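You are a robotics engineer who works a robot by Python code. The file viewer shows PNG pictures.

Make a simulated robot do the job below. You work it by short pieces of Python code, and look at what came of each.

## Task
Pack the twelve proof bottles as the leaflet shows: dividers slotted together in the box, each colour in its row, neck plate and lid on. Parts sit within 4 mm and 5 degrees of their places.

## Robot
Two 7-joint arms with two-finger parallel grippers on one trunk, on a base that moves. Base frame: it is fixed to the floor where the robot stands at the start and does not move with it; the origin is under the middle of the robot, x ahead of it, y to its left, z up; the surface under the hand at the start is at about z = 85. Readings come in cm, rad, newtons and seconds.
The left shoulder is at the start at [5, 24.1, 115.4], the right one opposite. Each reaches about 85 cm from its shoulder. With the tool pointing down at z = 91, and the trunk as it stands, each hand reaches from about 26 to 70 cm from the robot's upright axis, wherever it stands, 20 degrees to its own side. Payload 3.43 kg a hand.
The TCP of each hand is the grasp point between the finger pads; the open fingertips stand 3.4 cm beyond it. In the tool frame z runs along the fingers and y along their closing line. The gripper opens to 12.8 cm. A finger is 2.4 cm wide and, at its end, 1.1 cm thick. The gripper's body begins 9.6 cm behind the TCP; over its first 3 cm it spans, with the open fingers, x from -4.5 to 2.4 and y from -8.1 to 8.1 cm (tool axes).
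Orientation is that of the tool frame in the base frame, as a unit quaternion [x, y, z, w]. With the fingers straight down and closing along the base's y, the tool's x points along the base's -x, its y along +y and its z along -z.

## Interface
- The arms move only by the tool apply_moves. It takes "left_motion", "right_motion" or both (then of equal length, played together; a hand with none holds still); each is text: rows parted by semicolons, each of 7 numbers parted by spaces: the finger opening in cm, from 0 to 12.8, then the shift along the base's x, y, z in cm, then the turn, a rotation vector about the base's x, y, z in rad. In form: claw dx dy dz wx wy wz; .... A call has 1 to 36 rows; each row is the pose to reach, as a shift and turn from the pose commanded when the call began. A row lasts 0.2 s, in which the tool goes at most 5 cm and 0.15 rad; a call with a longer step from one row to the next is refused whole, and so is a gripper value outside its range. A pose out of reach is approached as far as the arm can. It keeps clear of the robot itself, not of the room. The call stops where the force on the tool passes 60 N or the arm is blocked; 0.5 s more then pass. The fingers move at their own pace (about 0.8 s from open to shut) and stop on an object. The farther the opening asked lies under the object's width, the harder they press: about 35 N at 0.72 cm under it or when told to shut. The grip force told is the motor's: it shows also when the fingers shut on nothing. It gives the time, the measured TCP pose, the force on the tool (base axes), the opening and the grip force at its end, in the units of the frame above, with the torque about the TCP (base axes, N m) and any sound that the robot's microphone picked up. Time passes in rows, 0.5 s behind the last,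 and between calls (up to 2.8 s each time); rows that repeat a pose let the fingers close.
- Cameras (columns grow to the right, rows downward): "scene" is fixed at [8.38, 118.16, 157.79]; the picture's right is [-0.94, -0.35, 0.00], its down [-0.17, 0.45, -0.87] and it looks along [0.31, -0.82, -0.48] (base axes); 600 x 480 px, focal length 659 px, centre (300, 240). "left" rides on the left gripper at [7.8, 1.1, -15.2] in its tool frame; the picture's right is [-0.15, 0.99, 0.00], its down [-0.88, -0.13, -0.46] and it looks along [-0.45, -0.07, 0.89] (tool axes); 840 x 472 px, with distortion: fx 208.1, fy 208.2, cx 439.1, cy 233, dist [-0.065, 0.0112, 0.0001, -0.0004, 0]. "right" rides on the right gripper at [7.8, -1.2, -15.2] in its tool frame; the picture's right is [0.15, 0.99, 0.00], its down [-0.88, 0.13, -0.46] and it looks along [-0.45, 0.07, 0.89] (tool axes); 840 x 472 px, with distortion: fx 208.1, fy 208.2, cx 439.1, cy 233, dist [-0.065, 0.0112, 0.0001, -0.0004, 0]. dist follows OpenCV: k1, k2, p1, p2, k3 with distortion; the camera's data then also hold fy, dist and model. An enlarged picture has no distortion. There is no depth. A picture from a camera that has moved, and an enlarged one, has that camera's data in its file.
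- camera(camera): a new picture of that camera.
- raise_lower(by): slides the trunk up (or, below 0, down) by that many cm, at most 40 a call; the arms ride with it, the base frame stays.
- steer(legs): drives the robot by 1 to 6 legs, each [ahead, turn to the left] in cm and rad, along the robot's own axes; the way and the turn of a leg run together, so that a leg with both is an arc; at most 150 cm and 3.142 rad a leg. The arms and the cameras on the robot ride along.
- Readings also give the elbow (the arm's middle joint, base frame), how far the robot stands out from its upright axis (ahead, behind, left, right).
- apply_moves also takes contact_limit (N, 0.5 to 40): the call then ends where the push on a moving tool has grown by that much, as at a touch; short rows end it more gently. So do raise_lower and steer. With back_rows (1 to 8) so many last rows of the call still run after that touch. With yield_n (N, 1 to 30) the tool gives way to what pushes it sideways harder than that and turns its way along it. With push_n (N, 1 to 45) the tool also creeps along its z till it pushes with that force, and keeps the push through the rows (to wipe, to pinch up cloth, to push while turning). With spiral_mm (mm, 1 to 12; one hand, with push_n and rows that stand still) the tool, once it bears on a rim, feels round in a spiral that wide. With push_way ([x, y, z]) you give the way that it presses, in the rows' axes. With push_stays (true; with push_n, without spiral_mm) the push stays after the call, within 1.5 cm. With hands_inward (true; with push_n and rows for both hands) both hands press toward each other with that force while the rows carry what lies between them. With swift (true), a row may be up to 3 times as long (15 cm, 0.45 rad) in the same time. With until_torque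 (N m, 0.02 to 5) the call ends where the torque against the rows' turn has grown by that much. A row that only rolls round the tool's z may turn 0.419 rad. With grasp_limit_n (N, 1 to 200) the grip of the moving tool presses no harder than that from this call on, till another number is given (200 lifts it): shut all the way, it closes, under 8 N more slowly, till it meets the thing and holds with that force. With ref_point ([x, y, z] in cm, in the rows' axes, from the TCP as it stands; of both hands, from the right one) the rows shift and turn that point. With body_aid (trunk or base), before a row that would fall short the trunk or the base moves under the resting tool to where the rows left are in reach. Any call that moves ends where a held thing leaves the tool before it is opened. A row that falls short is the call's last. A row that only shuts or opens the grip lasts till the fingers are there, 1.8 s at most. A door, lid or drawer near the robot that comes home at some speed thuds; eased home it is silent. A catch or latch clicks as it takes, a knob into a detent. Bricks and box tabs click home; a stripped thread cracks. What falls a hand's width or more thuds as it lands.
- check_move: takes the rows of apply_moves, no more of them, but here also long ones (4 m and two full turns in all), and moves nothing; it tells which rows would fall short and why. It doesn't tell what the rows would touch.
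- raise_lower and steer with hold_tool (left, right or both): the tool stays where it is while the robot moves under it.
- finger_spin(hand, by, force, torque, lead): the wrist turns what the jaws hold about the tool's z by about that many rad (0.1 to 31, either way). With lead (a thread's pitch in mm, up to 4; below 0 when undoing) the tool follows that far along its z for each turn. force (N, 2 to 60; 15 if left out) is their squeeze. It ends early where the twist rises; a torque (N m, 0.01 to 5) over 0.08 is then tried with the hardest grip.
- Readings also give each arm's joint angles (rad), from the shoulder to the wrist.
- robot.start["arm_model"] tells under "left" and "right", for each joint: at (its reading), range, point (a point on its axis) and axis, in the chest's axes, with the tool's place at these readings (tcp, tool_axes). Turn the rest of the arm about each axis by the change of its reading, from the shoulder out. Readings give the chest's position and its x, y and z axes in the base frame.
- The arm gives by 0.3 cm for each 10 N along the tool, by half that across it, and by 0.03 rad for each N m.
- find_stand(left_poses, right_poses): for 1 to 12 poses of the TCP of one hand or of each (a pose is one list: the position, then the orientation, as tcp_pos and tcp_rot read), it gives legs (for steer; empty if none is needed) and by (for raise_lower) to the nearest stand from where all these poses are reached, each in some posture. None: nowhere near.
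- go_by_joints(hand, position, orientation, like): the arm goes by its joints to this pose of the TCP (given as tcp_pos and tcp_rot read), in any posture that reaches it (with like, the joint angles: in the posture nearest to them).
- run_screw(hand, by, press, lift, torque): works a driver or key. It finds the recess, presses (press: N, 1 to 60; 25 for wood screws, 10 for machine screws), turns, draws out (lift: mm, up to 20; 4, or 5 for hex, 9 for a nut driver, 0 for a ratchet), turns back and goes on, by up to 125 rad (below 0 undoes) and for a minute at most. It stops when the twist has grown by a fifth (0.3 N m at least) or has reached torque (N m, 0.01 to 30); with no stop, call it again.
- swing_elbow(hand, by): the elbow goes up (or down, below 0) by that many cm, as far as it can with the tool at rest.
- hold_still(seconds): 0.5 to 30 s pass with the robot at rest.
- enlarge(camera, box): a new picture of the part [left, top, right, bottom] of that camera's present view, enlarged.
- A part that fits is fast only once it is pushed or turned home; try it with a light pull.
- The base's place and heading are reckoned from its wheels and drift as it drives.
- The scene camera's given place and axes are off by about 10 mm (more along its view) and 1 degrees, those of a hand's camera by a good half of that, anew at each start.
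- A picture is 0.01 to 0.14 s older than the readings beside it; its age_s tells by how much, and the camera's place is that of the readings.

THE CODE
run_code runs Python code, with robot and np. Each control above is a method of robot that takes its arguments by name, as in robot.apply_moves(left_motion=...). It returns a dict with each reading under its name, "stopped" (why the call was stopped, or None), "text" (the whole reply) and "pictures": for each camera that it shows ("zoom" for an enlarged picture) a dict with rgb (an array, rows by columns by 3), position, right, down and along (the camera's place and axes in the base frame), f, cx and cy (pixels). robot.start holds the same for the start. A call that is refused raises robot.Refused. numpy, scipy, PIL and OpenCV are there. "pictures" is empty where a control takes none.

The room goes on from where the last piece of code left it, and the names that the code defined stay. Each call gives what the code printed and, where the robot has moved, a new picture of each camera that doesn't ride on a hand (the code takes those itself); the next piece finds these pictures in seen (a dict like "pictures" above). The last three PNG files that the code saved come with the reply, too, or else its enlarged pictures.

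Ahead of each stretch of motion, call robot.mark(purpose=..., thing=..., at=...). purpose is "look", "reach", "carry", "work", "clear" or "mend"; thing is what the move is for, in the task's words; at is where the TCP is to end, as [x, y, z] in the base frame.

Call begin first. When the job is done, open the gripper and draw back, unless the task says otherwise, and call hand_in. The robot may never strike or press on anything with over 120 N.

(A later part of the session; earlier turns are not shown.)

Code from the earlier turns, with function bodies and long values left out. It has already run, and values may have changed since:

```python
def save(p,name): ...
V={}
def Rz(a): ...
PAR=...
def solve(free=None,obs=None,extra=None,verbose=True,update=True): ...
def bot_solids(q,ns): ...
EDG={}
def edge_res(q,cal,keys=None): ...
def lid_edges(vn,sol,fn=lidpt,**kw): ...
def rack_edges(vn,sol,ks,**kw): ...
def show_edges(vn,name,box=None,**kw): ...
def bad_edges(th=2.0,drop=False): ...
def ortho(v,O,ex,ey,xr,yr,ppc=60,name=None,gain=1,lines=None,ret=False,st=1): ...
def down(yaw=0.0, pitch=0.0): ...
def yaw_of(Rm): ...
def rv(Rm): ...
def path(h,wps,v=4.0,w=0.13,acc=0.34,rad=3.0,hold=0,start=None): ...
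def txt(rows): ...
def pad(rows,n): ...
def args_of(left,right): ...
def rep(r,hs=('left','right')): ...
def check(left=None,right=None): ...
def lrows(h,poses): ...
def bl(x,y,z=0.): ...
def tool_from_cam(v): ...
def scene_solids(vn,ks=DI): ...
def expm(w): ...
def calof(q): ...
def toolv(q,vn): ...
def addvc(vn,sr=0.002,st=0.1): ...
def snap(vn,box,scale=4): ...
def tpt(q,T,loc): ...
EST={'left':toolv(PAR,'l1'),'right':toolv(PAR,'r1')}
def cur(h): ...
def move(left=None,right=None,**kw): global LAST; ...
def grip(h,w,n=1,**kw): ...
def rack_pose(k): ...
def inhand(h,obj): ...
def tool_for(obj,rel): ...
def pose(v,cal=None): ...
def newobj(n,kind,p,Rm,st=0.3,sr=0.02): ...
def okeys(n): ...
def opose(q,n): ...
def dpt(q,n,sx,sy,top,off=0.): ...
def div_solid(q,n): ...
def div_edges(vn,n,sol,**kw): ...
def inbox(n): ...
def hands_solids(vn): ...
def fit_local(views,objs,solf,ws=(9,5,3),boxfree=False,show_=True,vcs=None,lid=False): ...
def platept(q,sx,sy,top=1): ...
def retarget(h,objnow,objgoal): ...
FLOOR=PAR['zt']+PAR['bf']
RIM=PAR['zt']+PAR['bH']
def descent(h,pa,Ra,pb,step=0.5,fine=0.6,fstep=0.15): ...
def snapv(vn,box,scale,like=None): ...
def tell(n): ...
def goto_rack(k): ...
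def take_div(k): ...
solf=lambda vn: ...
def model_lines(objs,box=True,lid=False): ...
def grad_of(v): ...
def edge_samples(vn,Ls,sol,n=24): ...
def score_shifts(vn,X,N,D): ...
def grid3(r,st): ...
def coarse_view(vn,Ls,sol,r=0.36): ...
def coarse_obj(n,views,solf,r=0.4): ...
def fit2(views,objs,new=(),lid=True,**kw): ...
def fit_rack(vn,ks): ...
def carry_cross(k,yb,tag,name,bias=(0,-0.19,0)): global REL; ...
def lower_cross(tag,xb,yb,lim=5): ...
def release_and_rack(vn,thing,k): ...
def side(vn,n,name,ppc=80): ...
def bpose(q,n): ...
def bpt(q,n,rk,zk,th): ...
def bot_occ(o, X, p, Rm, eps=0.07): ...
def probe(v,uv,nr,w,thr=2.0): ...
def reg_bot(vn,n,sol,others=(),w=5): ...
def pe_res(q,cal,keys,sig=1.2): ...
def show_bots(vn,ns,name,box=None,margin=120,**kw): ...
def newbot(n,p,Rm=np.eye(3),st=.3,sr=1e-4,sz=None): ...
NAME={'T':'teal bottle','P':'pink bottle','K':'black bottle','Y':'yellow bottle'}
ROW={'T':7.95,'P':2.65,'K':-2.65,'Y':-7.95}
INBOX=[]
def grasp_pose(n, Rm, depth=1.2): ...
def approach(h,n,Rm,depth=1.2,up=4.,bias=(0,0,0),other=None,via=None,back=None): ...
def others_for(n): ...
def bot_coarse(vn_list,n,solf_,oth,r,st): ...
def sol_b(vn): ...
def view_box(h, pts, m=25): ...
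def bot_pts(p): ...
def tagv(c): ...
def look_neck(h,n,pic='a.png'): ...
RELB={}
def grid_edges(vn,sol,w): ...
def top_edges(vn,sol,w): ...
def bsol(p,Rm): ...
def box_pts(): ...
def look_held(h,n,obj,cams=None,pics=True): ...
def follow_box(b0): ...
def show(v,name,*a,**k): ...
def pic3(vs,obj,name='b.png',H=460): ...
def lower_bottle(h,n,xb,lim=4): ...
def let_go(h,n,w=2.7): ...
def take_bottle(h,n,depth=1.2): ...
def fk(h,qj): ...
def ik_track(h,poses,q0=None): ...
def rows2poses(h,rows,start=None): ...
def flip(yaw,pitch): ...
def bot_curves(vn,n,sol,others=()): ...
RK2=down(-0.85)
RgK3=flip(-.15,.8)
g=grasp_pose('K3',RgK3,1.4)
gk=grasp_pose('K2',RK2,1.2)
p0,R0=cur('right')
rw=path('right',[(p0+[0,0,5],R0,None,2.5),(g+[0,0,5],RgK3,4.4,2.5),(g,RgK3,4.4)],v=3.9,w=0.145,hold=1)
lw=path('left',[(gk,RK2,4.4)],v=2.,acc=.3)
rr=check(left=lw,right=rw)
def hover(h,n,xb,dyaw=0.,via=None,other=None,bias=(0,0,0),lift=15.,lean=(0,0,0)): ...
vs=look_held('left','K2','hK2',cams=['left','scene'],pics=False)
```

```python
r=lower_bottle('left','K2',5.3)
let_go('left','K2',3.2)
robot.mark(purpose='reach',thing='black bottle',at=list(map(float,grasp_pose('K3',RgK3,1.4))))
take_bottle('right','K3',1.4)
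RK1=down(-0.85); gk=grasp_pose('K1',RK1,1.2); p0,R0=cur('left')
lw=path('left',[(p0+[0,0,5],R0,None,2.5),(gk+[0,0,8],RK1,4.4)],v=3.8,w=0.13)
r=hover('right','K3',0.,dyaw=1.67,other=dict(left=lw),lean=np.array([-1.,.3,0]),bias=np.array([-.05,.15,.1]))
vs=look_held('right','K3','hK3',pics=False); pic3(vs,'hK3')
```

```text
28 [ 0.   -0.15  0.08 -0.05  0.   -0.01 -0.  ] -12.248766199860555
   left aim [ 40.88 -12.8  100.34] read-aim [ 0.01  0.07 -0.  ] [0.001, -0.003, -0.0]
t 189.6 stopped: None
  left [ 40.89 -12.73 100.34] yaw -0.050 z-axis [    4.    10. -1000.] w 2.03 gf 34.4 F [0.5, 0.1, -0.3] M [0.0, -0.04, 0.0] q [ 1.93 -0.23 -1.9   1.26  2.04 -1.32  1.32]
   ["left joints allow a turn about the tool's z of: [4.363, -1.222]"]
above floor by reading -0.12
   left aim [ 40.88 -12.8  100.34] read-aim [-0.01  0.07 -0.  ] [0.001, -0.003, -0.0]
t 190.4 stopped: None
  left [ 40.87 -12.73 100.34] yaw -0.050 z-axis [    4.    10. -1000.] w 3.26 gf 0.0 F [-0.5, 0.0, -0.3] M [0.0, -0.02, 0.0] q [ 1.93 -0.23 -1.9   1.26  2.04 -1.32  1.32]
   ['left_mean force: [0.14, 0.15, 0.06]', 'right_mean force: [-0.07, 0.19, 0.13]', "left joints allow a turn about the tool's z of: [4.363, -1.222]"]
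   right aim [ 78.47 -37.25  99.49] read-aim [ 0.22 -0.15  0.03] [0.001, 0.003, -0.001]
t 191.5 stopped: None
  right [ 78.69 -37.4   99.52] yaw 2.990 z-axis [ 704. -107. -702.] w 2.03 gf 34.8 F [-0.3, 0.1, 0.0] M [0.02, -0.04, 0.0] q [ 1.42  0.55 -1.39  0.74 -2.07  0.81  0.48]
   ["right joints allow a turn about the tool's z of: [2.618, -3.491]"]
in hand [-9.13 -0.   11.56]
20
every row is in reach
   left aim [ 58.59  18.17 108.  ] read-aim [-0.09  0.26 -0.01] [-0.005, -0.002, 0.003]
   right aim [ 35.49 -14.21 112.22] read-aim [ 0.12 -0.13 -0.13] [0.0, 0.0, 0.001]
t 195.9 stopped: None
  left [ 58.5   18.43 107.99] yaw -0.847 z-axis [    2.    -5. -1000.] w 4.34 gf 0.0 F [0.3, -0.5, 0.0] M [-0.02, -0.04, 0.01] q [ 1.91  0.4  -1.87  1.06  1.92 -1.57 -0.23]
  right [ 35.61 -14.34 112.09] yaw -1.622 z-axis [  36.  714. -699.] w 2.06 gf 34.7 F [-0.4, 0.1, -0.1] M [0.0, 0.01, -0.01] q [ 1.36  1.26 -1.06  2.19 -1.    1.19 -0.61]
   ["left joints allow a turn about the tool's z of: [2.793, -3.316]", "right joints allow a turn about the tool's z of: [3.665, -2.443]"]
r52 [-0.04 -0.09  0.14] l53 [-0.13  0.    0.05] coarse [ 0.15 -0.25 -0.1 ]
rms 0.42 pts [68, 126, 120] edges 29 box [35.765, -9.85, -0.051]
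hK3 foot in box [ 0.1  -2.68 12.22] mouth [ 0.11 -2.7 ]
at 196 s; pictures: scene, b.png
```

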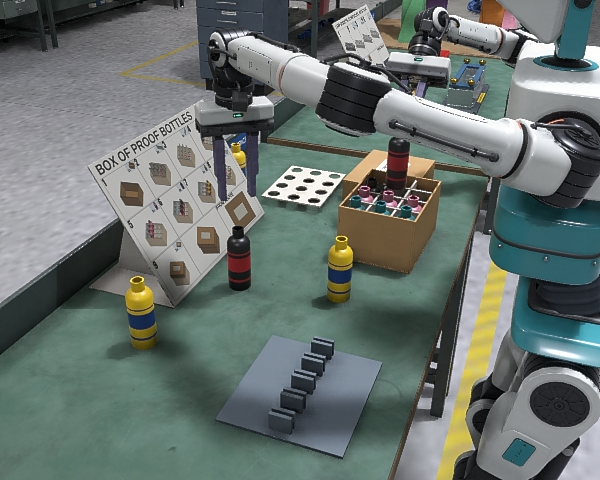

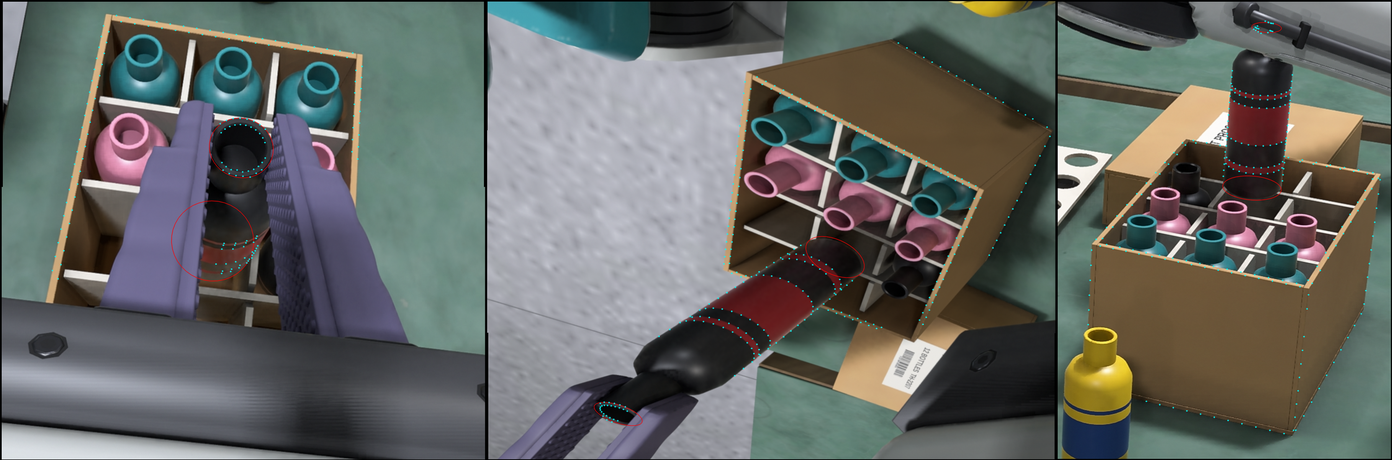

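```python
EST['left']=toolv(PAR,vs[1])
r=lower_bottle('right','K3',0.)
let_go('right','K3',3.2)
RgY3=flip(.08,.7); g=grasp_pose('Y3',RgY3,1.0)+[.12,-.15,-.05]; gk=grasp_pose('K1',RK1,1.2)
robot.mark(purpose='reach',thing='black bottle',at=list(map(float,gk)))
p0,R0=cur('right'); rw=path('right',[(p0+[0,0,5],R0,None,2.5),(g+[0,0,5],RgY3,4.4,2.5),(g,RgY3,4.4)],v=3.9,w=0.145,hold=1)
lw=path('left',[(gk,RK1,4.4)],v=2.,acc=.3)
rr=check(left=lw,right=rw); assert 'every row' in rr['text']
r=move(left=lw,right=rw)
look_neck('right','Y3','c.png'); print(grasp_pose('Y3',RgY3,1.0)-EST['right'][0])
look_neck('left','K1','a.png'); d=grasp_pose('K1',RK1,1.2)-EST['left'][0]; print(d); assert np.abs(d).max()<.35
take_bottle('left','K1',1.2)
r=hover('left','K1',-5.3,dyaw=0.8,lean=np.array([-1.,-.7,0]))
vs=look_held('left','K1','hK1',cams=['left','scene'],pics=False); pic3(vs,'hK1',H=600)
```

```text
28 [ 0.   -0.11  0.05 -0.05 -0.   -0.    0.  ] -12.33452888956829
   right aim [ 35.53 -14.35  99.75] read-aim [0.06 0.22 0.13] [0.004, 0.001, -0.004]
t 201.9 stopped: None
  right [ 35.59 -14.13  99.88] yaw -1.623 z-axis [  37.  716. -697.] w 2.06 gf 35.0 F [-0.1, -0.1, 3.3] M [-0.01, 0.05, 0.01] q [ 1.12  1.29 -1.26  2.21 -1.19  0.93 -0.82]
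   ["right joints allow a turn about the tool's z of: [3.84, -2.094]"]
above floor by reading 0.01
   right aim [ 35.53 -14.35  99.75] read-aim [ 0.16  0.1  -0.12] [0.004, 0.004, -0.003]
t 202.7 stopped: None
  right [ 35.69 -14.25  99.63] yaw -1.622 z-axis [  34.  716. -697.] w 3.24 gf 0.1 F [0.8, 0.8, -0.5] M [-0.01, -0.04, 0.0] q [ 1.12  1.29 -1.26  2.21 -1.19  0.93 -0.82]
   ['left_mean force: [-0.04, -0.21, -0.05]', 'right_mean force: [-0.06, -0.28, 1.19]', "right joints allow a turn about the tool's z of: [3.84, -2.094]"]
every row is in reach
   left aim [ 58.59  18.17 100.  ] read-aim [ 0.24 -0.06  0.01] [0.004, -0.002, 0.001]
   right aim [ 76.49 -21.14 100.  ] read-aim [0.03 0.27 0.04] [-0.0, -0.003, -0.003]
t 206.8 stopped: None
  left [ 58.83  18.11 100.01] yaw -0.849 z-axis [    2.     4. -1000.] w 4.34 gf 0.1 F [-0.5, -0.1, 0.8] M [0.0, 0.02, 0.01] q [ 1.78  0.4  -1.89  1.1   1.85 -1.45 -0.2 ]
  right [ 76.52 -20.87 100.04] yaw -3.065 z-axis [ 645.   49. -763.] w 4.64 gf 0.1 F [-0.2, -0.3, -0.6] M [0.01, 0.03, -0.01] q [ 1.45  0.41 -1.42  0.92 -2.05  0.96  0.52]
   ["left joints allow a turn about the tool's z of: [2.793, -3.316]", "right joints allow a turn about the tool's z of: [2.618, -3.491]"]
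rms 0.49 n 193
r55_0=0.001(0.001)  r55_1=-0.001(0.001)  r55_2=0.000(0.002)  r55_3=-0.049(0.017)  r55_4=0.037(0.009)  r55_5=-0.039(0.043)
tool [ 76.37 -20.96  99.99] aim [ 76.49 -21.14 100.  ] [0.0009, 0.0003, -0.0011]
c.png origin (47, 56) scale 1.3605
[-0.   -0.03  0.06]
rms 0.43 n 163
l56_0=0.001(0.001)  l56_1=0.001(0.001)  l56_2=0.000(0.002)  l56_3=-0.088(0.015)  l56_4=-0.005(0.019)  l56_5=0.149(0.047)
tool [ 58.67  18.04 100.04] aim [ 58.59  18.17 100.  ] [0.0014, -0.0023, 0.0003]
a.png origin (112, 88) scale 1.3636
[-0.08  0.13 -0.04]
   left aim [ 58.58  18.17 100.04] read-aim [0.25 0.02 0.09] [0.002, 0.001, 0.0]
t 207.9 stopped: None
  left [ 58.83  18.19 100.13] yaw -0.849 z-axis [    2.     4. -1000.] w 2.06 gf 34.9 F [0.4, 0.0, -0.4] M [0.02, -0.03, -0.01] q [ 1.78  0.41 -1.89  1.1   1.84 -1.45 -0.2 ]
   ["left joints allow a turn about the tool's z of: [2.793, -3.316]"]
in hand [ 0.01 -0.03 15.16]
18
every row is in reach
   left aim [ 30.34 -12.24 112.66] read-aim [ 0.15 -0.05 -0.17] [0.005, 0.002, -0.004]
t 211.8 stopped: None
  left [ 30.49 -12.29 112.49] yaw -0.054 z-axis [   -2.     8. -1000.] w 2.06 gf 35.3 F [-0.2, 0.0, -0.3] M [0.01, 0.0, -0.01] q [ 2.28 -0.16 -1.74  1.52  2.3  -1.38  1.49]
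   ["left joints allow a turn about the tool's z of: [4.712, -1.571]"]
l57 [0.05 0.05 0.09] coarse [ 0.05  0.05 -0.05]
rms 0.42 pts [120, 92] edges 22 box [35.771, -9.846, -0.052]
hK1 foot in box [-5.26 -2.62 12.12] mouth [-5.19 -2.58]
at 212 s; pictures: scene, c.png, a.png, b.png
```

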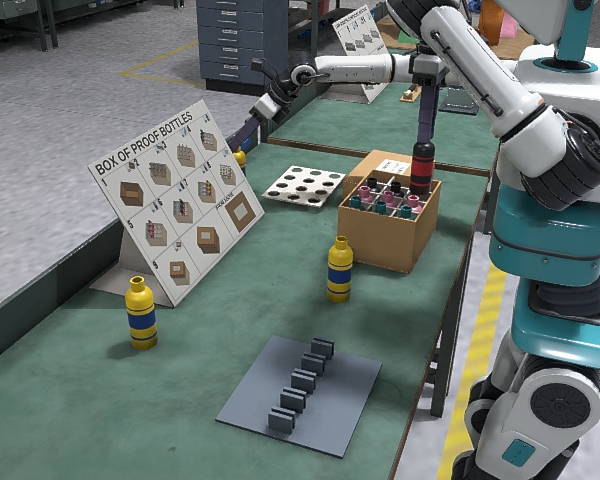

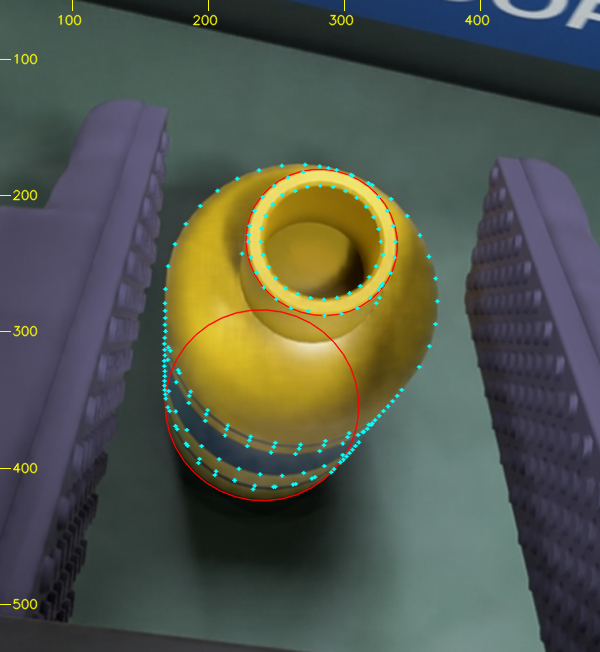

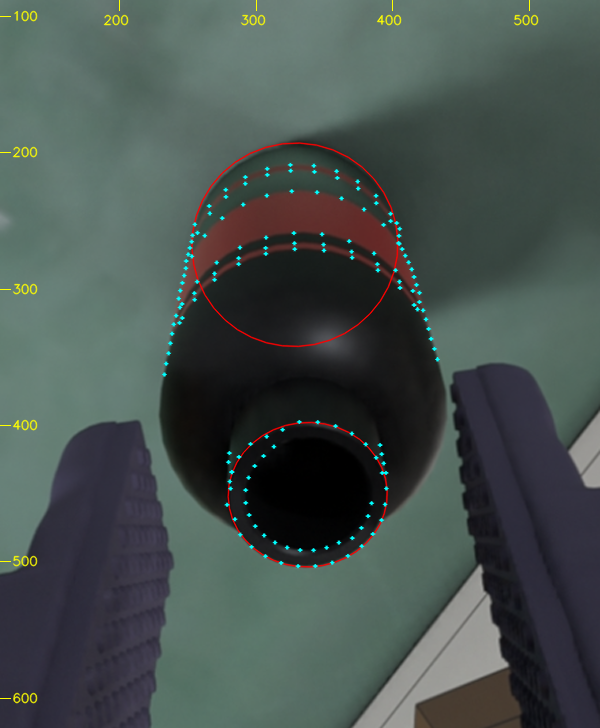

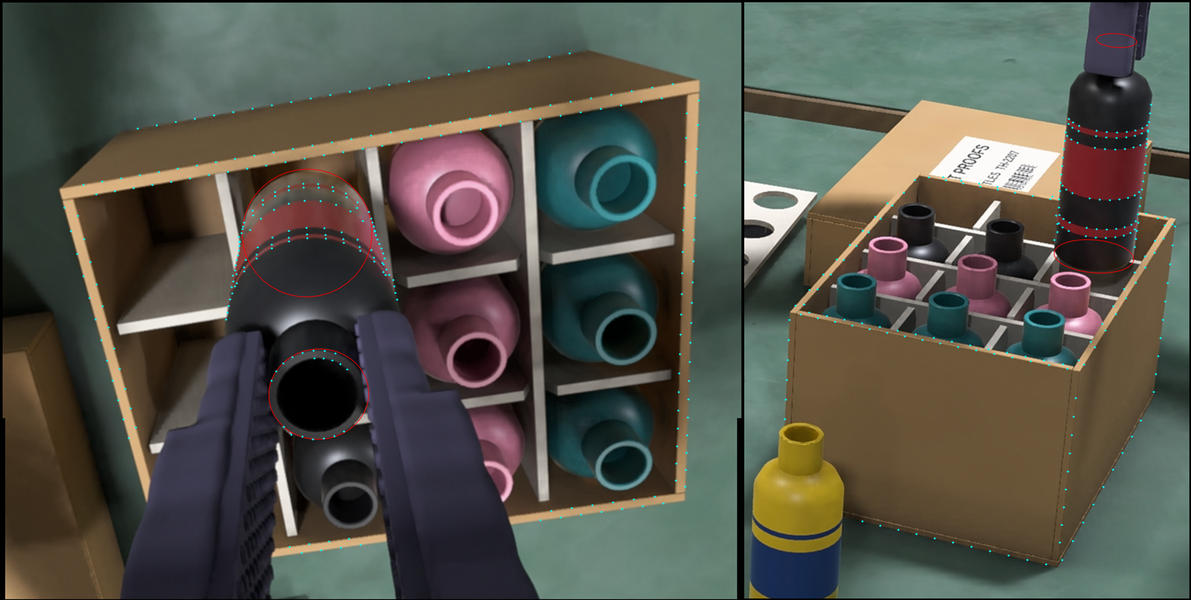

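```python
r=lower_bottle('left','K1',-5.3)
let_go('left','K1',3.2)
robot.mark(purpose='reach',thing='yellow bottle',at=list(map(float,grasp_pose('Y3',RgY3,1.0))))
take_bottle('right','Y3',1.0)
RY1=down(-1.3,0.38); gk=grasp_pose('Y1',RY1,1.0); p0,R0=cur('left')
lw=path('left',[(p0+[0,0,5],R0,None,2.5),(gk+[0,0,7],RY1,4.4)],v=3.8,w=0.13)
r=hover('right','Y3',-5.3,dyaw=1.44,other=dict(left=lw),lean=np.array([-1.,0,0]),bias=np.array([-.1,.15,.1]))
vs=look_held('right','Y3','hY3',pics=False); pic3(vs,'hY3')
```

```text
28 [ 0.   -0.13 -0.07 -0.05  0.   -0.01  0.  ] -12.238379764746654
   left aim [ 30.28 -12.28 100.35] read-aim [0.09 0.06 0.02] [-0.001, 0.005, 0.001]
t 217.7 stopped: None
  left [ 30.37 -12.22 100.37] yaw -0.054 z-axis [   -2.     8. -1000.] w 2.06 gf 34.9 F [-0.6, 0.3, 1.6] M [-0.06, -0.01, -0.01] q [ 2.14 -0.24 -1.93  1.63  2.16 -1.11  1.57]
   ["left joints allow a turn about the tool's z of: [4.712, -0.175]"]
above floor by reading -0.1
   left aim [ 30.28 -12.28 100.35] read-aim [ 0.09 -0.07 -0.07] [-0.001, 0.005, 0.001]
t 218.5 stopped: None
  left [ 30.37 -12.35 100.28] yaw -0.054 z-axis [   -2.     8. -1000.] w 3.25 gf 0.1 F [-0.7, 0.2, 0.2] M [-0.02, 0.03, 0.0] q [ 2.14 -0.24 -1.93  1.64  2.16 -1.11  1.57]
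   ['left_mean force: [-0.21, -0.17, 0.3]', 'right_mean force: [0.16, 0.17, 0.09]', "left joints allow a turn about the tool's z of: [4.712, -0.175]"]
   right aim [ 76.37 -20.99  99.99] read-aim [0.15 0.11 0.05] [0.001, -0.003, -0.002]
t 219.7 stopped: None
  right [ 76.52 -20.88 100.04] yaw -3.064 z-axis [ 645.   51. -763.] w 2.0 gf 35.2 F [-0.4, -0.2, 0.3] M [0.01, 0.0, 0.02] q [ 1.45  0.41 -1.42  0.92 -2.05  0.96  0.52]
   ["right joints allow a turn about the tool's z of: [2.618, -3.491]"]
in hand [-8.52  0.01 12.57]
20
every row is in reach
   left aim [ 39.07  15.22 107.33] read-aim [-0.01  0.06  0.11] [-0.002, 0.008, 0.002]
   right aim [ 29.89 -18.94 112.71] read-aim [ 0.22 -0.22 -0.16] [0.004, 0.006, -0.004]
t 223.9 stopped: None
  left [ 39.06  15.28 107.44] yaw -1.298 z-axis [  93. -359. -929.] w 4.37 gf 0.1 F [-0.1, -1.0, 0.0] M [0.0, -0.01, 0.0] q [ 2.06  1.01 -1.85  2.14  1.95 -1.18 -0.23]
  right [ 30.11 -19.16 112.55] yaw -1.627 z-axis [  31.  646. -763.] w 2.0 gf 35.1 F [1.2, 0.3, -0.1] M [0.01, -0.01, -0.01] q [ 1.36  1.49 -0.97  2.32 -0.89  1.3  -0.64]
   ["left joints allow a turn about the tool's z of: [2.793, -3.491]", "right joints allow a turn about the tool's z of: [3.665, -2.269]"]
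r59 [-0.04 -0.09 -0.04] l60 [-0.09  0.18  0.05] coarse [ 0.15 -0.25  0.1 ]
rms 0.56 pts [69, 0, 45] edges 27 box [35.765, -9.871, -0.052]
hY3 foot in box [-5.27 -8.   12.46] mouth [-5.24 -8.07]
at 224 s; pictures: scene, b.png
```

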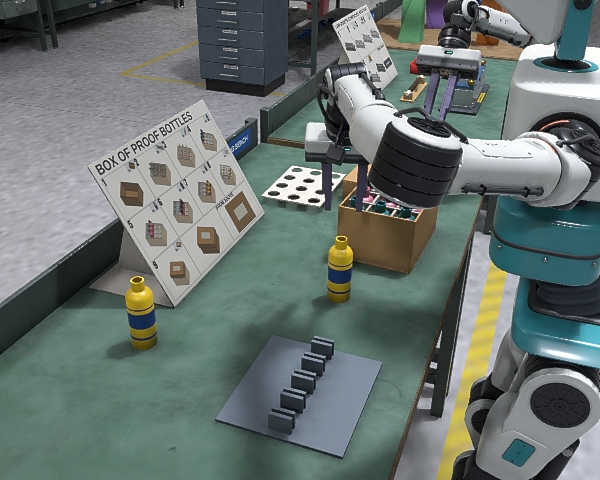

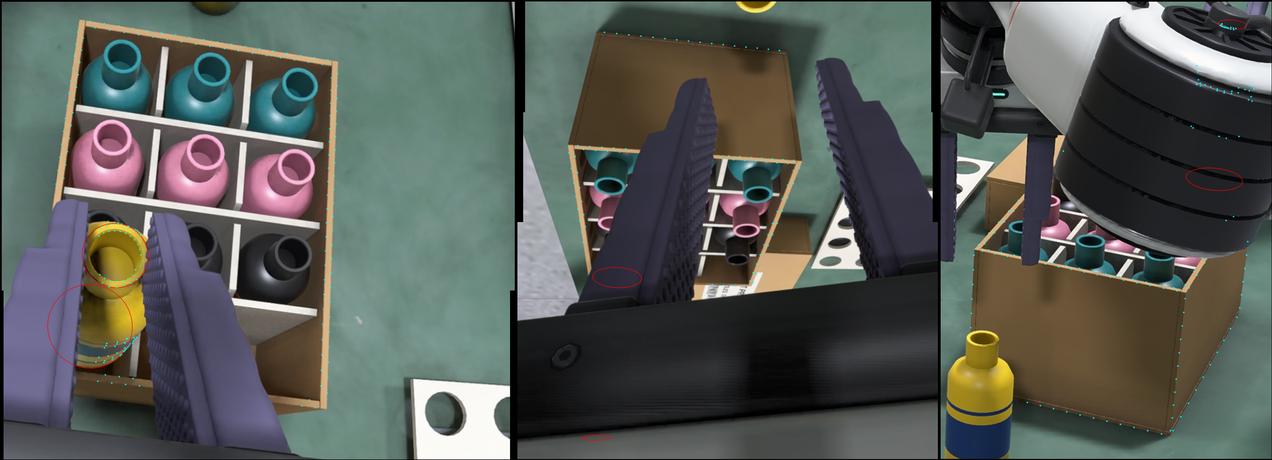

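```python
def refit_own(h,n,vn,sr=.006,st=.06):
    obj='h'+n; p,Rm=toolv(PAR,vn); newbot(obj,p+Rm@RELB[h][0],Rm@RELB[h][1],st=st*2,sr=sr); oth=others_for(n); so=sum([bsol(*o) for o in oth],[])
    print('from grip',inbox(obj)[0]-[0,0,FLOOR])
    for w in (6,4,3):
        reg_bot(vn,obj,sol_b(vn),oth,w); grid_edges(vn,sol_b(vn)+so+bsol(*opose(PAR,obj)),w); keys=[k for k in EDG if k[0]==vn]
        oo=solve(okeys(obj)+okeys(vn),obs=[],extra=[lambda q,cal:edge_res(q,cal,keys),lambda q,cal:pe_res(q,cal,[(vn,obj)],1.5)],verbose=w==3)
    p,Rm=inbox(obj); print(obj,'foot in box',p-[0,0,FLOOR],'mouth',(p+Rm[:,2]*PAR['oH'])[:2]); EST[h]=toolv(PAR,vn)
b0=np.array([PAR['bx'],PAR['by'],PAR['ba']]); PAR.update(bx=35.768,by=-9.849,ba=-0.0517); follow_box(b0)
refit_own('right','Y3',vs[0]); refit_own('right','Y3',vs[0])
show_bots(vs[0],['hY3'],'a.png',maxw=900)
```

```text
from grip [-5.3  -7.99 12.27]
rms 0.62 n 98
hY3_0=0.000(0.003)  hY3_1=-0.001(0.003)  hY3_2=0.000(0.000)  hY3_3=0.048(0.033)  hY3_4=-0.003(0.027)  hY3_5=0.037(0.073)  r59_0=-0.001(0.002)  r59_1=0.000(0.002)  r59_2=0.001(0.001)  r59_3=-0.056(0.035)  r59_4=-0.071(0.031)  r59_5=-0.038(0.038)
hY3 foot in box [-5.25 -7.99 12.31] mouth [-5.21 -8.02]
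from grip [-5.29 -7.96 12.25]
rms 0.62 n 98
hY3_0=0.000(0.003)  hY3_1=-0.001(0.003)  hY3_2=0.000(0.000)  hY3_3=0.039(0.033)  hY3_4=-0.023(0.027)  hY3_5=0.045(0.073)  r59_0=-0.001(0.002)  r59_1=0.000(0.002)  r59_2=0.001(0.001)  r59_3=-0.055(0.035)  r59_4=-0.072(0.031)  r59_5=-0.040(0.038)
hY3 foot in box [-5.25 -7.98 12.3 ] mouth [-5.2  -8.02]
a.png origin (40, 253) scale 2.5
at 224 s; pictures: a.png
```

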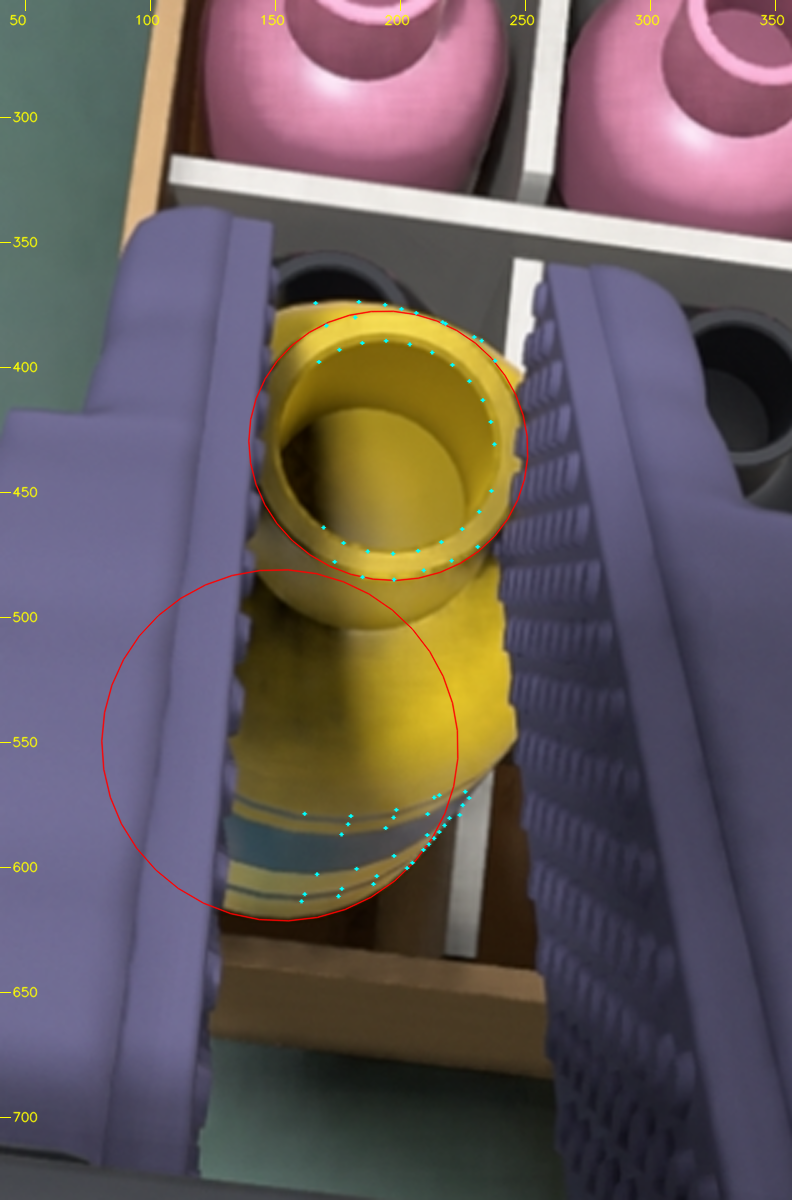

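```python
EST['left']=toolv(PAR,vs[1])
r=lower_bottle('right','Y3',-5.3)
let_go('right','Y3',2.8)
O=np.array([PAR['px'],PAR['py'],PAR['zt']+PAR['pz']]); th=np.linspace(0,2*np.pi,40)
hl=[np.stack([-b+1.6*np.cos(th),a+1.6*np.sin(th)],1) for a in(-5.3,0,5.3) for b in(-7.95,-2.65,2.65,7.95)]
ortho(V['l2'],O,[0,-1,0],[1,0,0],(-12,12),(-9,9),50,'a.png',gain=1.6,lines=hl)
ortho(V['s2'],O,[0,-1,0],[1,0,0],(-14,12),(-10,10),45,'b.png',gain=1.6,lines=hl)
```

```text
28 [ 0.   -0.1   0.09 -0.05 -0.   -0.   -0.  ] -12.415143527734443
   right aim [ 29.96 -19.07 100.25] read-aim [0.06 0.03 0.25] [-0.003, -0.007, -0.002]
t 229.7 stopped: None
  right [ 30.02 -19.04 100.5 ] yaw -1.628 z-axis [  40.  641. -767.] w 2.0 gf 35.8 F [-1.5, 0.7, 3.5] M [0.02, 0.1, 0.02] q [ 1.08  1.55 -1.18  2.39 -1.16  0.98 -0.85]
   ["right joints allow a turn about the tool's z of: [3.84, -2.094]"]
above floor by reading 0.13
   right aim [ 29.96 -19.07 100.25] read-aim [0.05 0.03 0.25] [-0.003, -0.007, -0.002]
t 231.1 stopped: None
  right [ 30.01 -19.04 100.5 ] yaw -1.628 z-axis [  40.  641. -767.] w 2.83 gf 0.0 F [-0.8, -0.3, -0.3] M [0.0, -0.02, -0.02] q [ 1.07  1.55 -1.18  2.39 -1.16  0.98 -0.85]
   ['left_mean force: [-0.06, 0.39, 0.23]', 'right_mean force: [-0.09, 0.14, -0.06]', "right joints allow a turn about the tool's z of: [3.84, -2.094]"]
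at 231 s; pictures: scene, a.png, b.png
```

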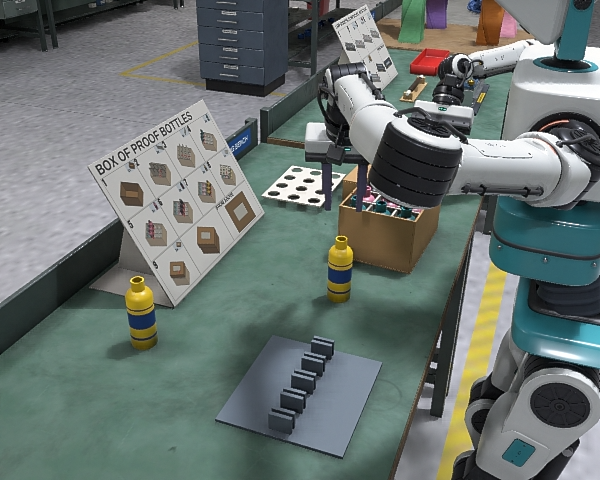

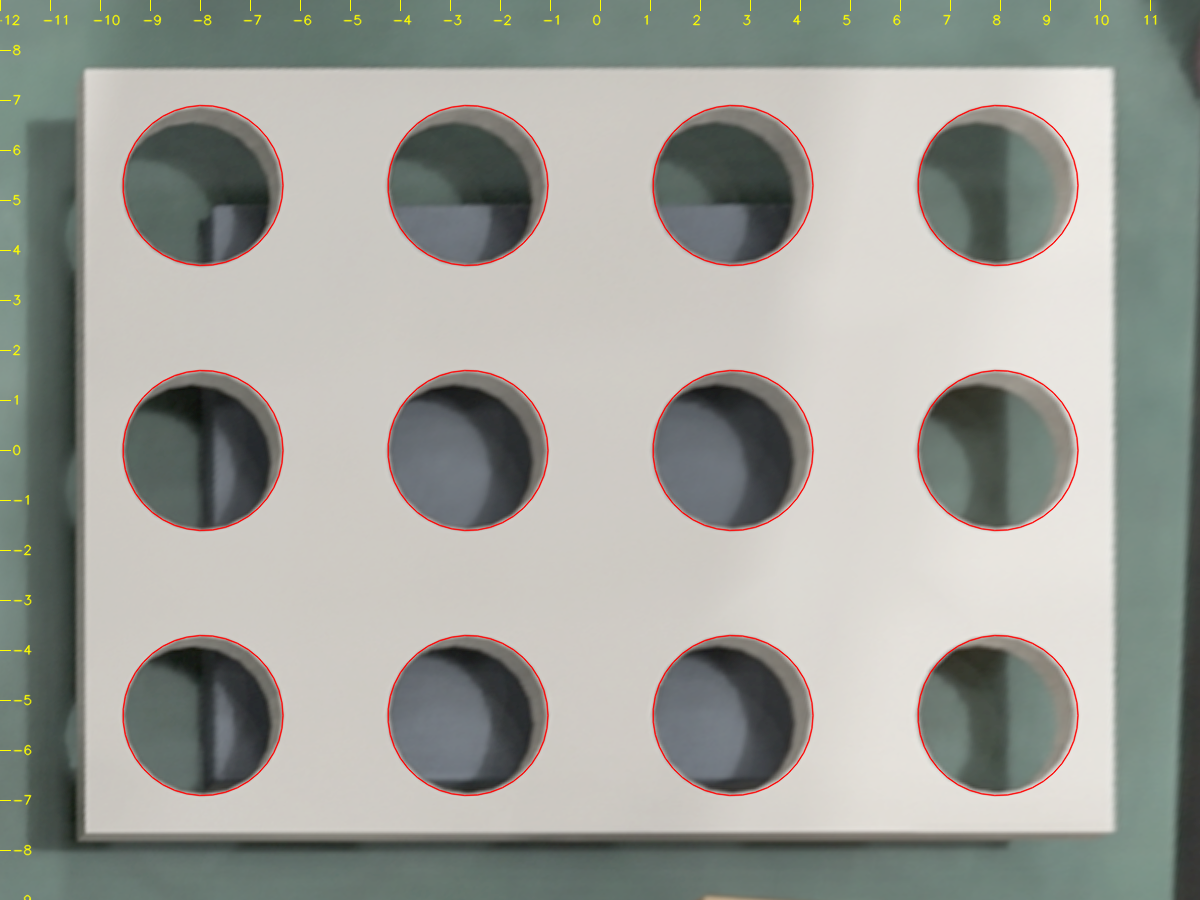

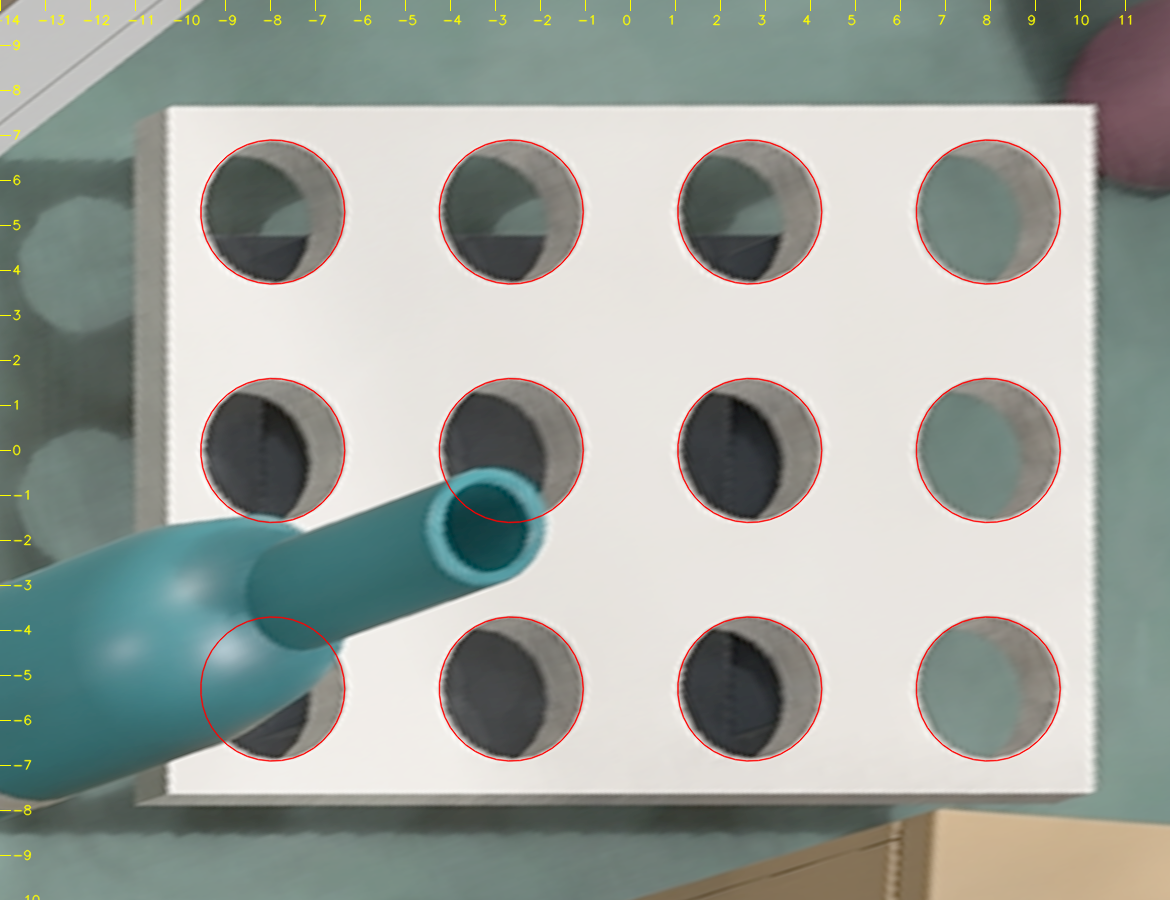

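```python
gk=grasp_pose('Y1',RY1,1.0)
RPL=down(np.pi+PAR['pa']); PT=PAR['zt']+PAR['pz']; gp=np.array([PAR['px'],PAR['py'],PT+3.4+1.0])
robot.mark(purpose='reach',thing='yellow bottle',at=list(map(float,gk)))
p0,R0=cur('right'); rw=path('right',[(p0+[0,0,4.5],R0,None,2.5),(np.array([50,-24,103.5]),down(-2.5,-.25),4.2,6),(gp+[0,0,4],RPL,4.2,3),(gp,RPL,4.2)],v=3.8,w=0.145,hold=1)
lw=path('left',[(gk,RY1,4.4)],v=2.,acc=.3)
rr=check(left=lw,right=rw); assert 'every row' in rr['text']
r=move(left=lw,right=rw)
look_neck('left','Y1','a.png'); d=grasp_pose('Y1',RY1,1.0)-EST['left'][0]; print(d)
rel=inhand('left',opose(PAR,'bY1'))
for xb in(5.3,0):
    pt,Rt=tool_for((bl(xb,-7.95,FLOOR),Rz(-.32)),rel); check(left=lrows('left',[(EST['left'][0]+[0,0,16],RY1),(pt+[0,0,15],Rt),(pt+[0,0,6],Rt),(pt,Rt)]))
save(robot.camera(camera='right')['pictures']['right'],'b.png')
```

```text
every row is in reach
   left aim [ 39.07  15.22 100.33] read-aim [0.09 0.02 0.09] [0.001, 0.0, 0.001]
   right aim [ 62.17 -27.87  91.22] read-aim [0.05 0.1  0.09] [-0.006, 0.002, 0.002]
t 234.7 stopped: None
  left [ 39.16  15.24 100.42] yaw -1.299 z-axis [  99. -357. -929.] w 4.37 gf 0.0 F [0.3, 0.0, 0.2] M [-0.07, 0.01, -0.01] q [ 1.92  1.01 -1.93  2.18  1.76 -1.04 -0.2 ]
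  right [ 62.22 -27.77  91.31] yaw -3.138 z-axis [   -2.    -6. -1000.] w 4.23 gf 0.0 F [-0.3, -0.4, -0.8] M [-0.03, 0.0, 0.0] q [ 1.38  0.45 -1.35  0.8  -1.79  1.55  0.34]
   ["left joints allow a turn about the tool's z of: [2.793, -3.316]", "right joints allow a turn about the tool's z of: [2.618, -3.316]"]
rms 0.29 n 171
l62_0=0.001(0.002)  l62_1=0.001(0.001)  l62_2=0.000(0.002)  l62_3=0.039(0.010)  l62_4=0.149(0.029)  l62_5=-0.011(0.029)
tool [ 39.13  15.19 100.32] aim [ 39.07  15.22 100.33] [0.001, 0.0002, -0.0002]
a.png origin (56, 110) scale 1.3274
[-0.06  0.03  0.01]
every row is in reach
every row is in reach
at 235 s; pictures: scene, a.png, b.png
```

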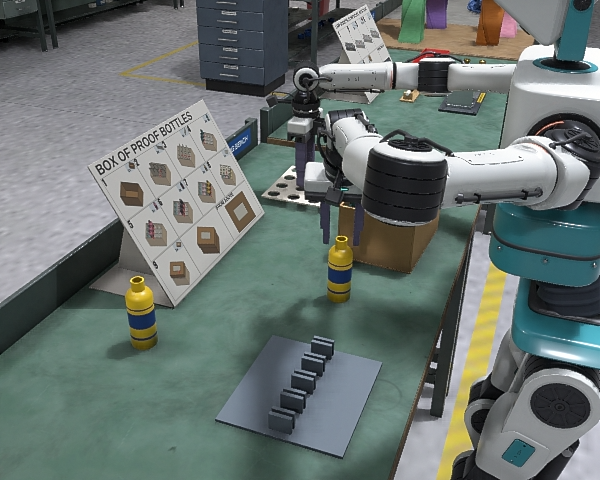

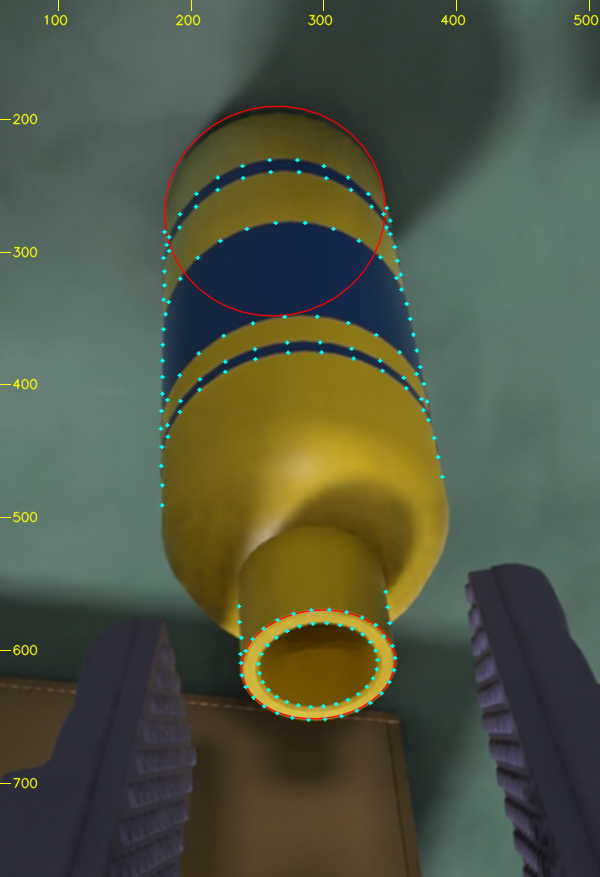

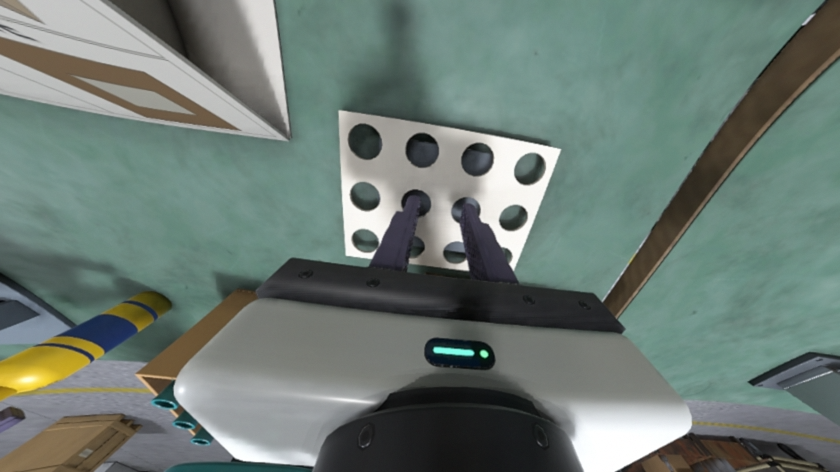

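```python
take_bottle('left','Y1',1.0)
r=hover('left','Y1',5.3,dyaw=-0.32,bias=np.array([-.08,0,.05]))
vs=look_held('left','Y1','hY1',cams=['left','scene'],pics=False); pic3(vs,'hY1',H=600)
```

```text
left aim [ 39.07  15.22 100.32] read-aim [0.09 0.03 0.1 ] [-0.0, 0.0, 0.001]
t 235.9 stopped: None
  left [ 39.16  15.25 100.42] yaw -1.299 z-axis [  99. -357. -929.] w 2.04 gf 34.9 F [-0.7, -0.6, -0.6] M [0.0, -0.01, -0.01] q [ 1.92  1.01 -1.93  2.18  1.76 -1.04 -0.2 ]
   ["left joints allow a turn about the tool's z of: [2.793, -3.316]"]
in hand [ 5.18 -0.   14.55]
16
every row is in reach
   left aim [ 40.6  -17.49 113.  ] read-aim [ 0.03 -0.13 -0.07] [-0.005, -0.001, 0.001]
t 239.3 stopped: None
  left [ 40.63 -17.62 112.93] yaw -1.620 z-axis [ -18. -374. -927.] w 2.04 gf 34.8 F [-0.1, -0.4, -0.1] M [0.02, -0.01, -0.01] q [ 2.   -0.06 -1.66  1.32  2.12 -1.2  -0.27]
   ["left joints allow a turn about the tool's z of: [2.793, -3.665]"]
l63 [ 0.36  0.23 -0.13] coarse [ 0.2   0.15 -0.15]
rms 0.5 pts [115, 128] edges 19 box [35.529, -9.993, -0.072]
hY1 foot in box [ 5.66 -7.64 12.13] mouth [ 5.66 -7.61]
at 239 s; pictures: scene, b.png
```

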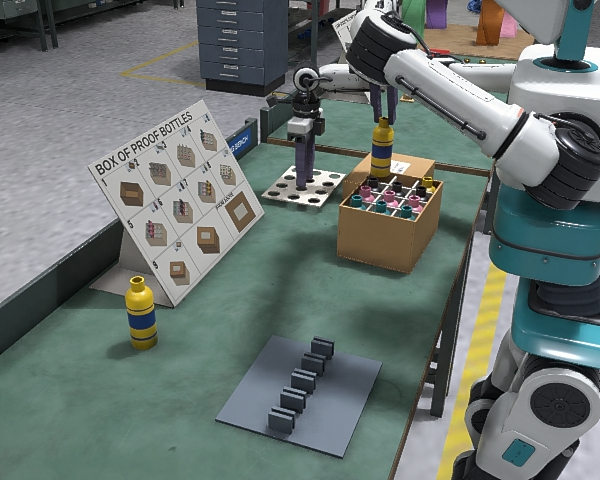

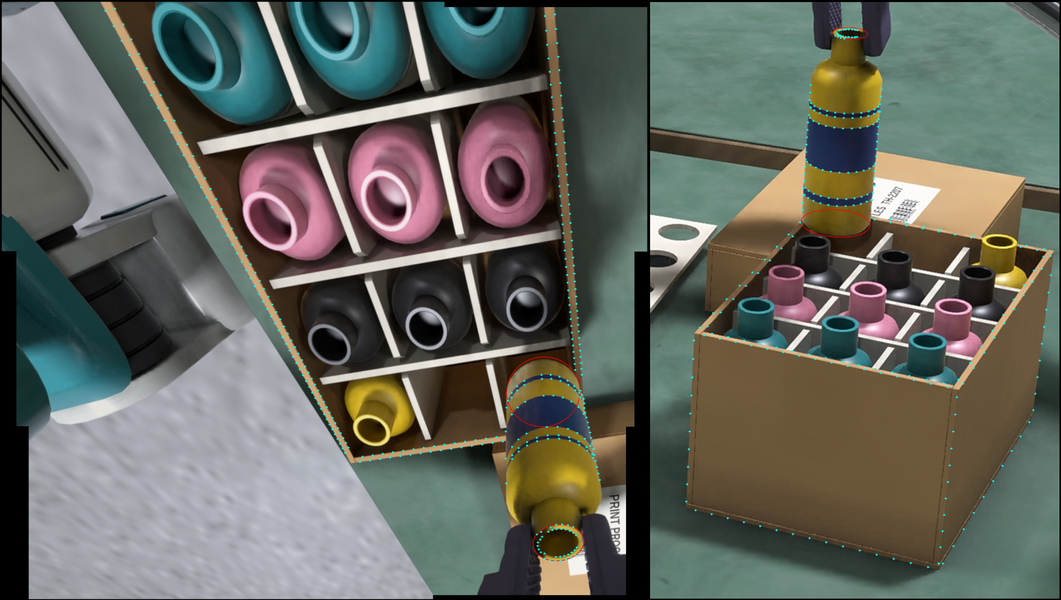

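```python
vs=look_held('left','Y1','hY1',cams=['left','scene'],pics=False)
def lower_bottle(h,n,xb,lim=4,over=0.12):
    on=opose(PAR,'h'+n); yb=ROW[n[0]]
    p,Rm=inbox('h'+n); assert np.hypot(p[0]-xb,p[1]-yb)<0.6 and Rm[2,2]>0.9985
    zc=on[1][:,2]; Rg=expm(np.cross(zc,[0,0,1.]))@on[1]
    pa,Ra=retarget(h,on,(bl(xb,yb,on[0][2]),Rg)); pb,_=retarget(h,on,(bl(xb,yb,FLOOR-over),Rg))
    rows=descent(h,pa,Ra,pb,fine=0.45)
    if np.linalg.norm(rows[0][1:3])>0.3: rows=np.vstack([rows[:1],rows[:1]+[0,0,0,-.1,0,0,0],rows[1:]])
    print(len(rows),rows[0],rows[-1][3])
    r=move(**{h:rows},contact_limit=lim); left=r[h+'_tcp_pos'][2]-pb[2]-over; print('above floor by reading',round(left,2))
    if r['stopped'] and abs(left)<0.3: EST[h]=(pb+[0,0,max(over,0)],Ra)
    assert left<0.4
    newbot('i'+n,bl(xb,yb,FLOOR),st=.2,sr=.01,sz=.2); INBOX.append(n)
    return r
r=lower_bottle('left','Y1',5.3,over=-0.05)
let_go('left','Y1',2.7)
RY2=down(0.1,0.42); g=grasp_pose('Y2',RY2,1.3); p0,R0=cur('left')
rel=(RY2.T@(opose(PAR,'bY2')[0]-g),RY2.T); pt,Rt=tool_for((bl(0,-7.95,FLOOR),Rz(-1.74)),rel)
check(left=lrows('left',[(p0+[0,0,5],R0),(g+[0,0,4.5],RY2),(g,RY2),(g+[-1,-.3,15.8],RY2),(pt+[0,0,15],Rt),(pt,Rt)]))
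```

```text
l65 [ 0.18  0.14 -0.09] coarse [-0.   -0.   -0.05]
rms 0.36 pts [137, 131] edges 19 box [35.528, -9.997, -0.073]
hY1 foot in box [ 5.66 -7.64 12.12] mouth [ 5.67 -7.6 ]
29 [ 0.   -0.4  -0.33  0.    0.   -0.   -0.  ] -12.071524644738105
   left aim [ 40.26 -17.78 100.82] read-aim [ 0.13 -0.03  0.14] [-0.002, 0.002, 0.001]
t 245.5 stopped: None
  left [ 40.39 -17.81 100.96] yaw -1.620 z-axis [ -17. -372. -928.] w 2.04 gf 34.5 F [-0.3, 1.1, -0.8] M [-0.02, -0.03, 0.02] q [ 1.85 -0.08 -1.84  1.43  1.98 -0.96 -0.22]
   ["left joints allow a turn about the tool's z of: [2.793, -2.793]"]
above floor by reading 0.19
   left aim [ 40.26 -17.78 100.82] read-aim [ 0.15 -0.06  0.13] [0.004, 0.002, 0.002]
t 246.2 stopped: None
  left [ 40.41 -17.84 100.95] yaw -1.618 z-axis [ -17. -366. -930.] w 2.71 gf 0.0 F [-0.1, 0.1, -1.3] M [0.03, 0.01, 0.02] q [ 1.85 -0.09 -1.83  1.41  1.98 -0.98 -0.23]
   ['left_mean force: [-0.07, -0.01, -0.14]', 'right_mean force: [0.16, -0.22, -0.01]', "left joints allow a turn about the tool's z of: [2.793, -2.793]"]
every row is in reach
at 246 s; pictures: scene, 698_zoom.png, 699_zoom.png, 700_zoom.png
```

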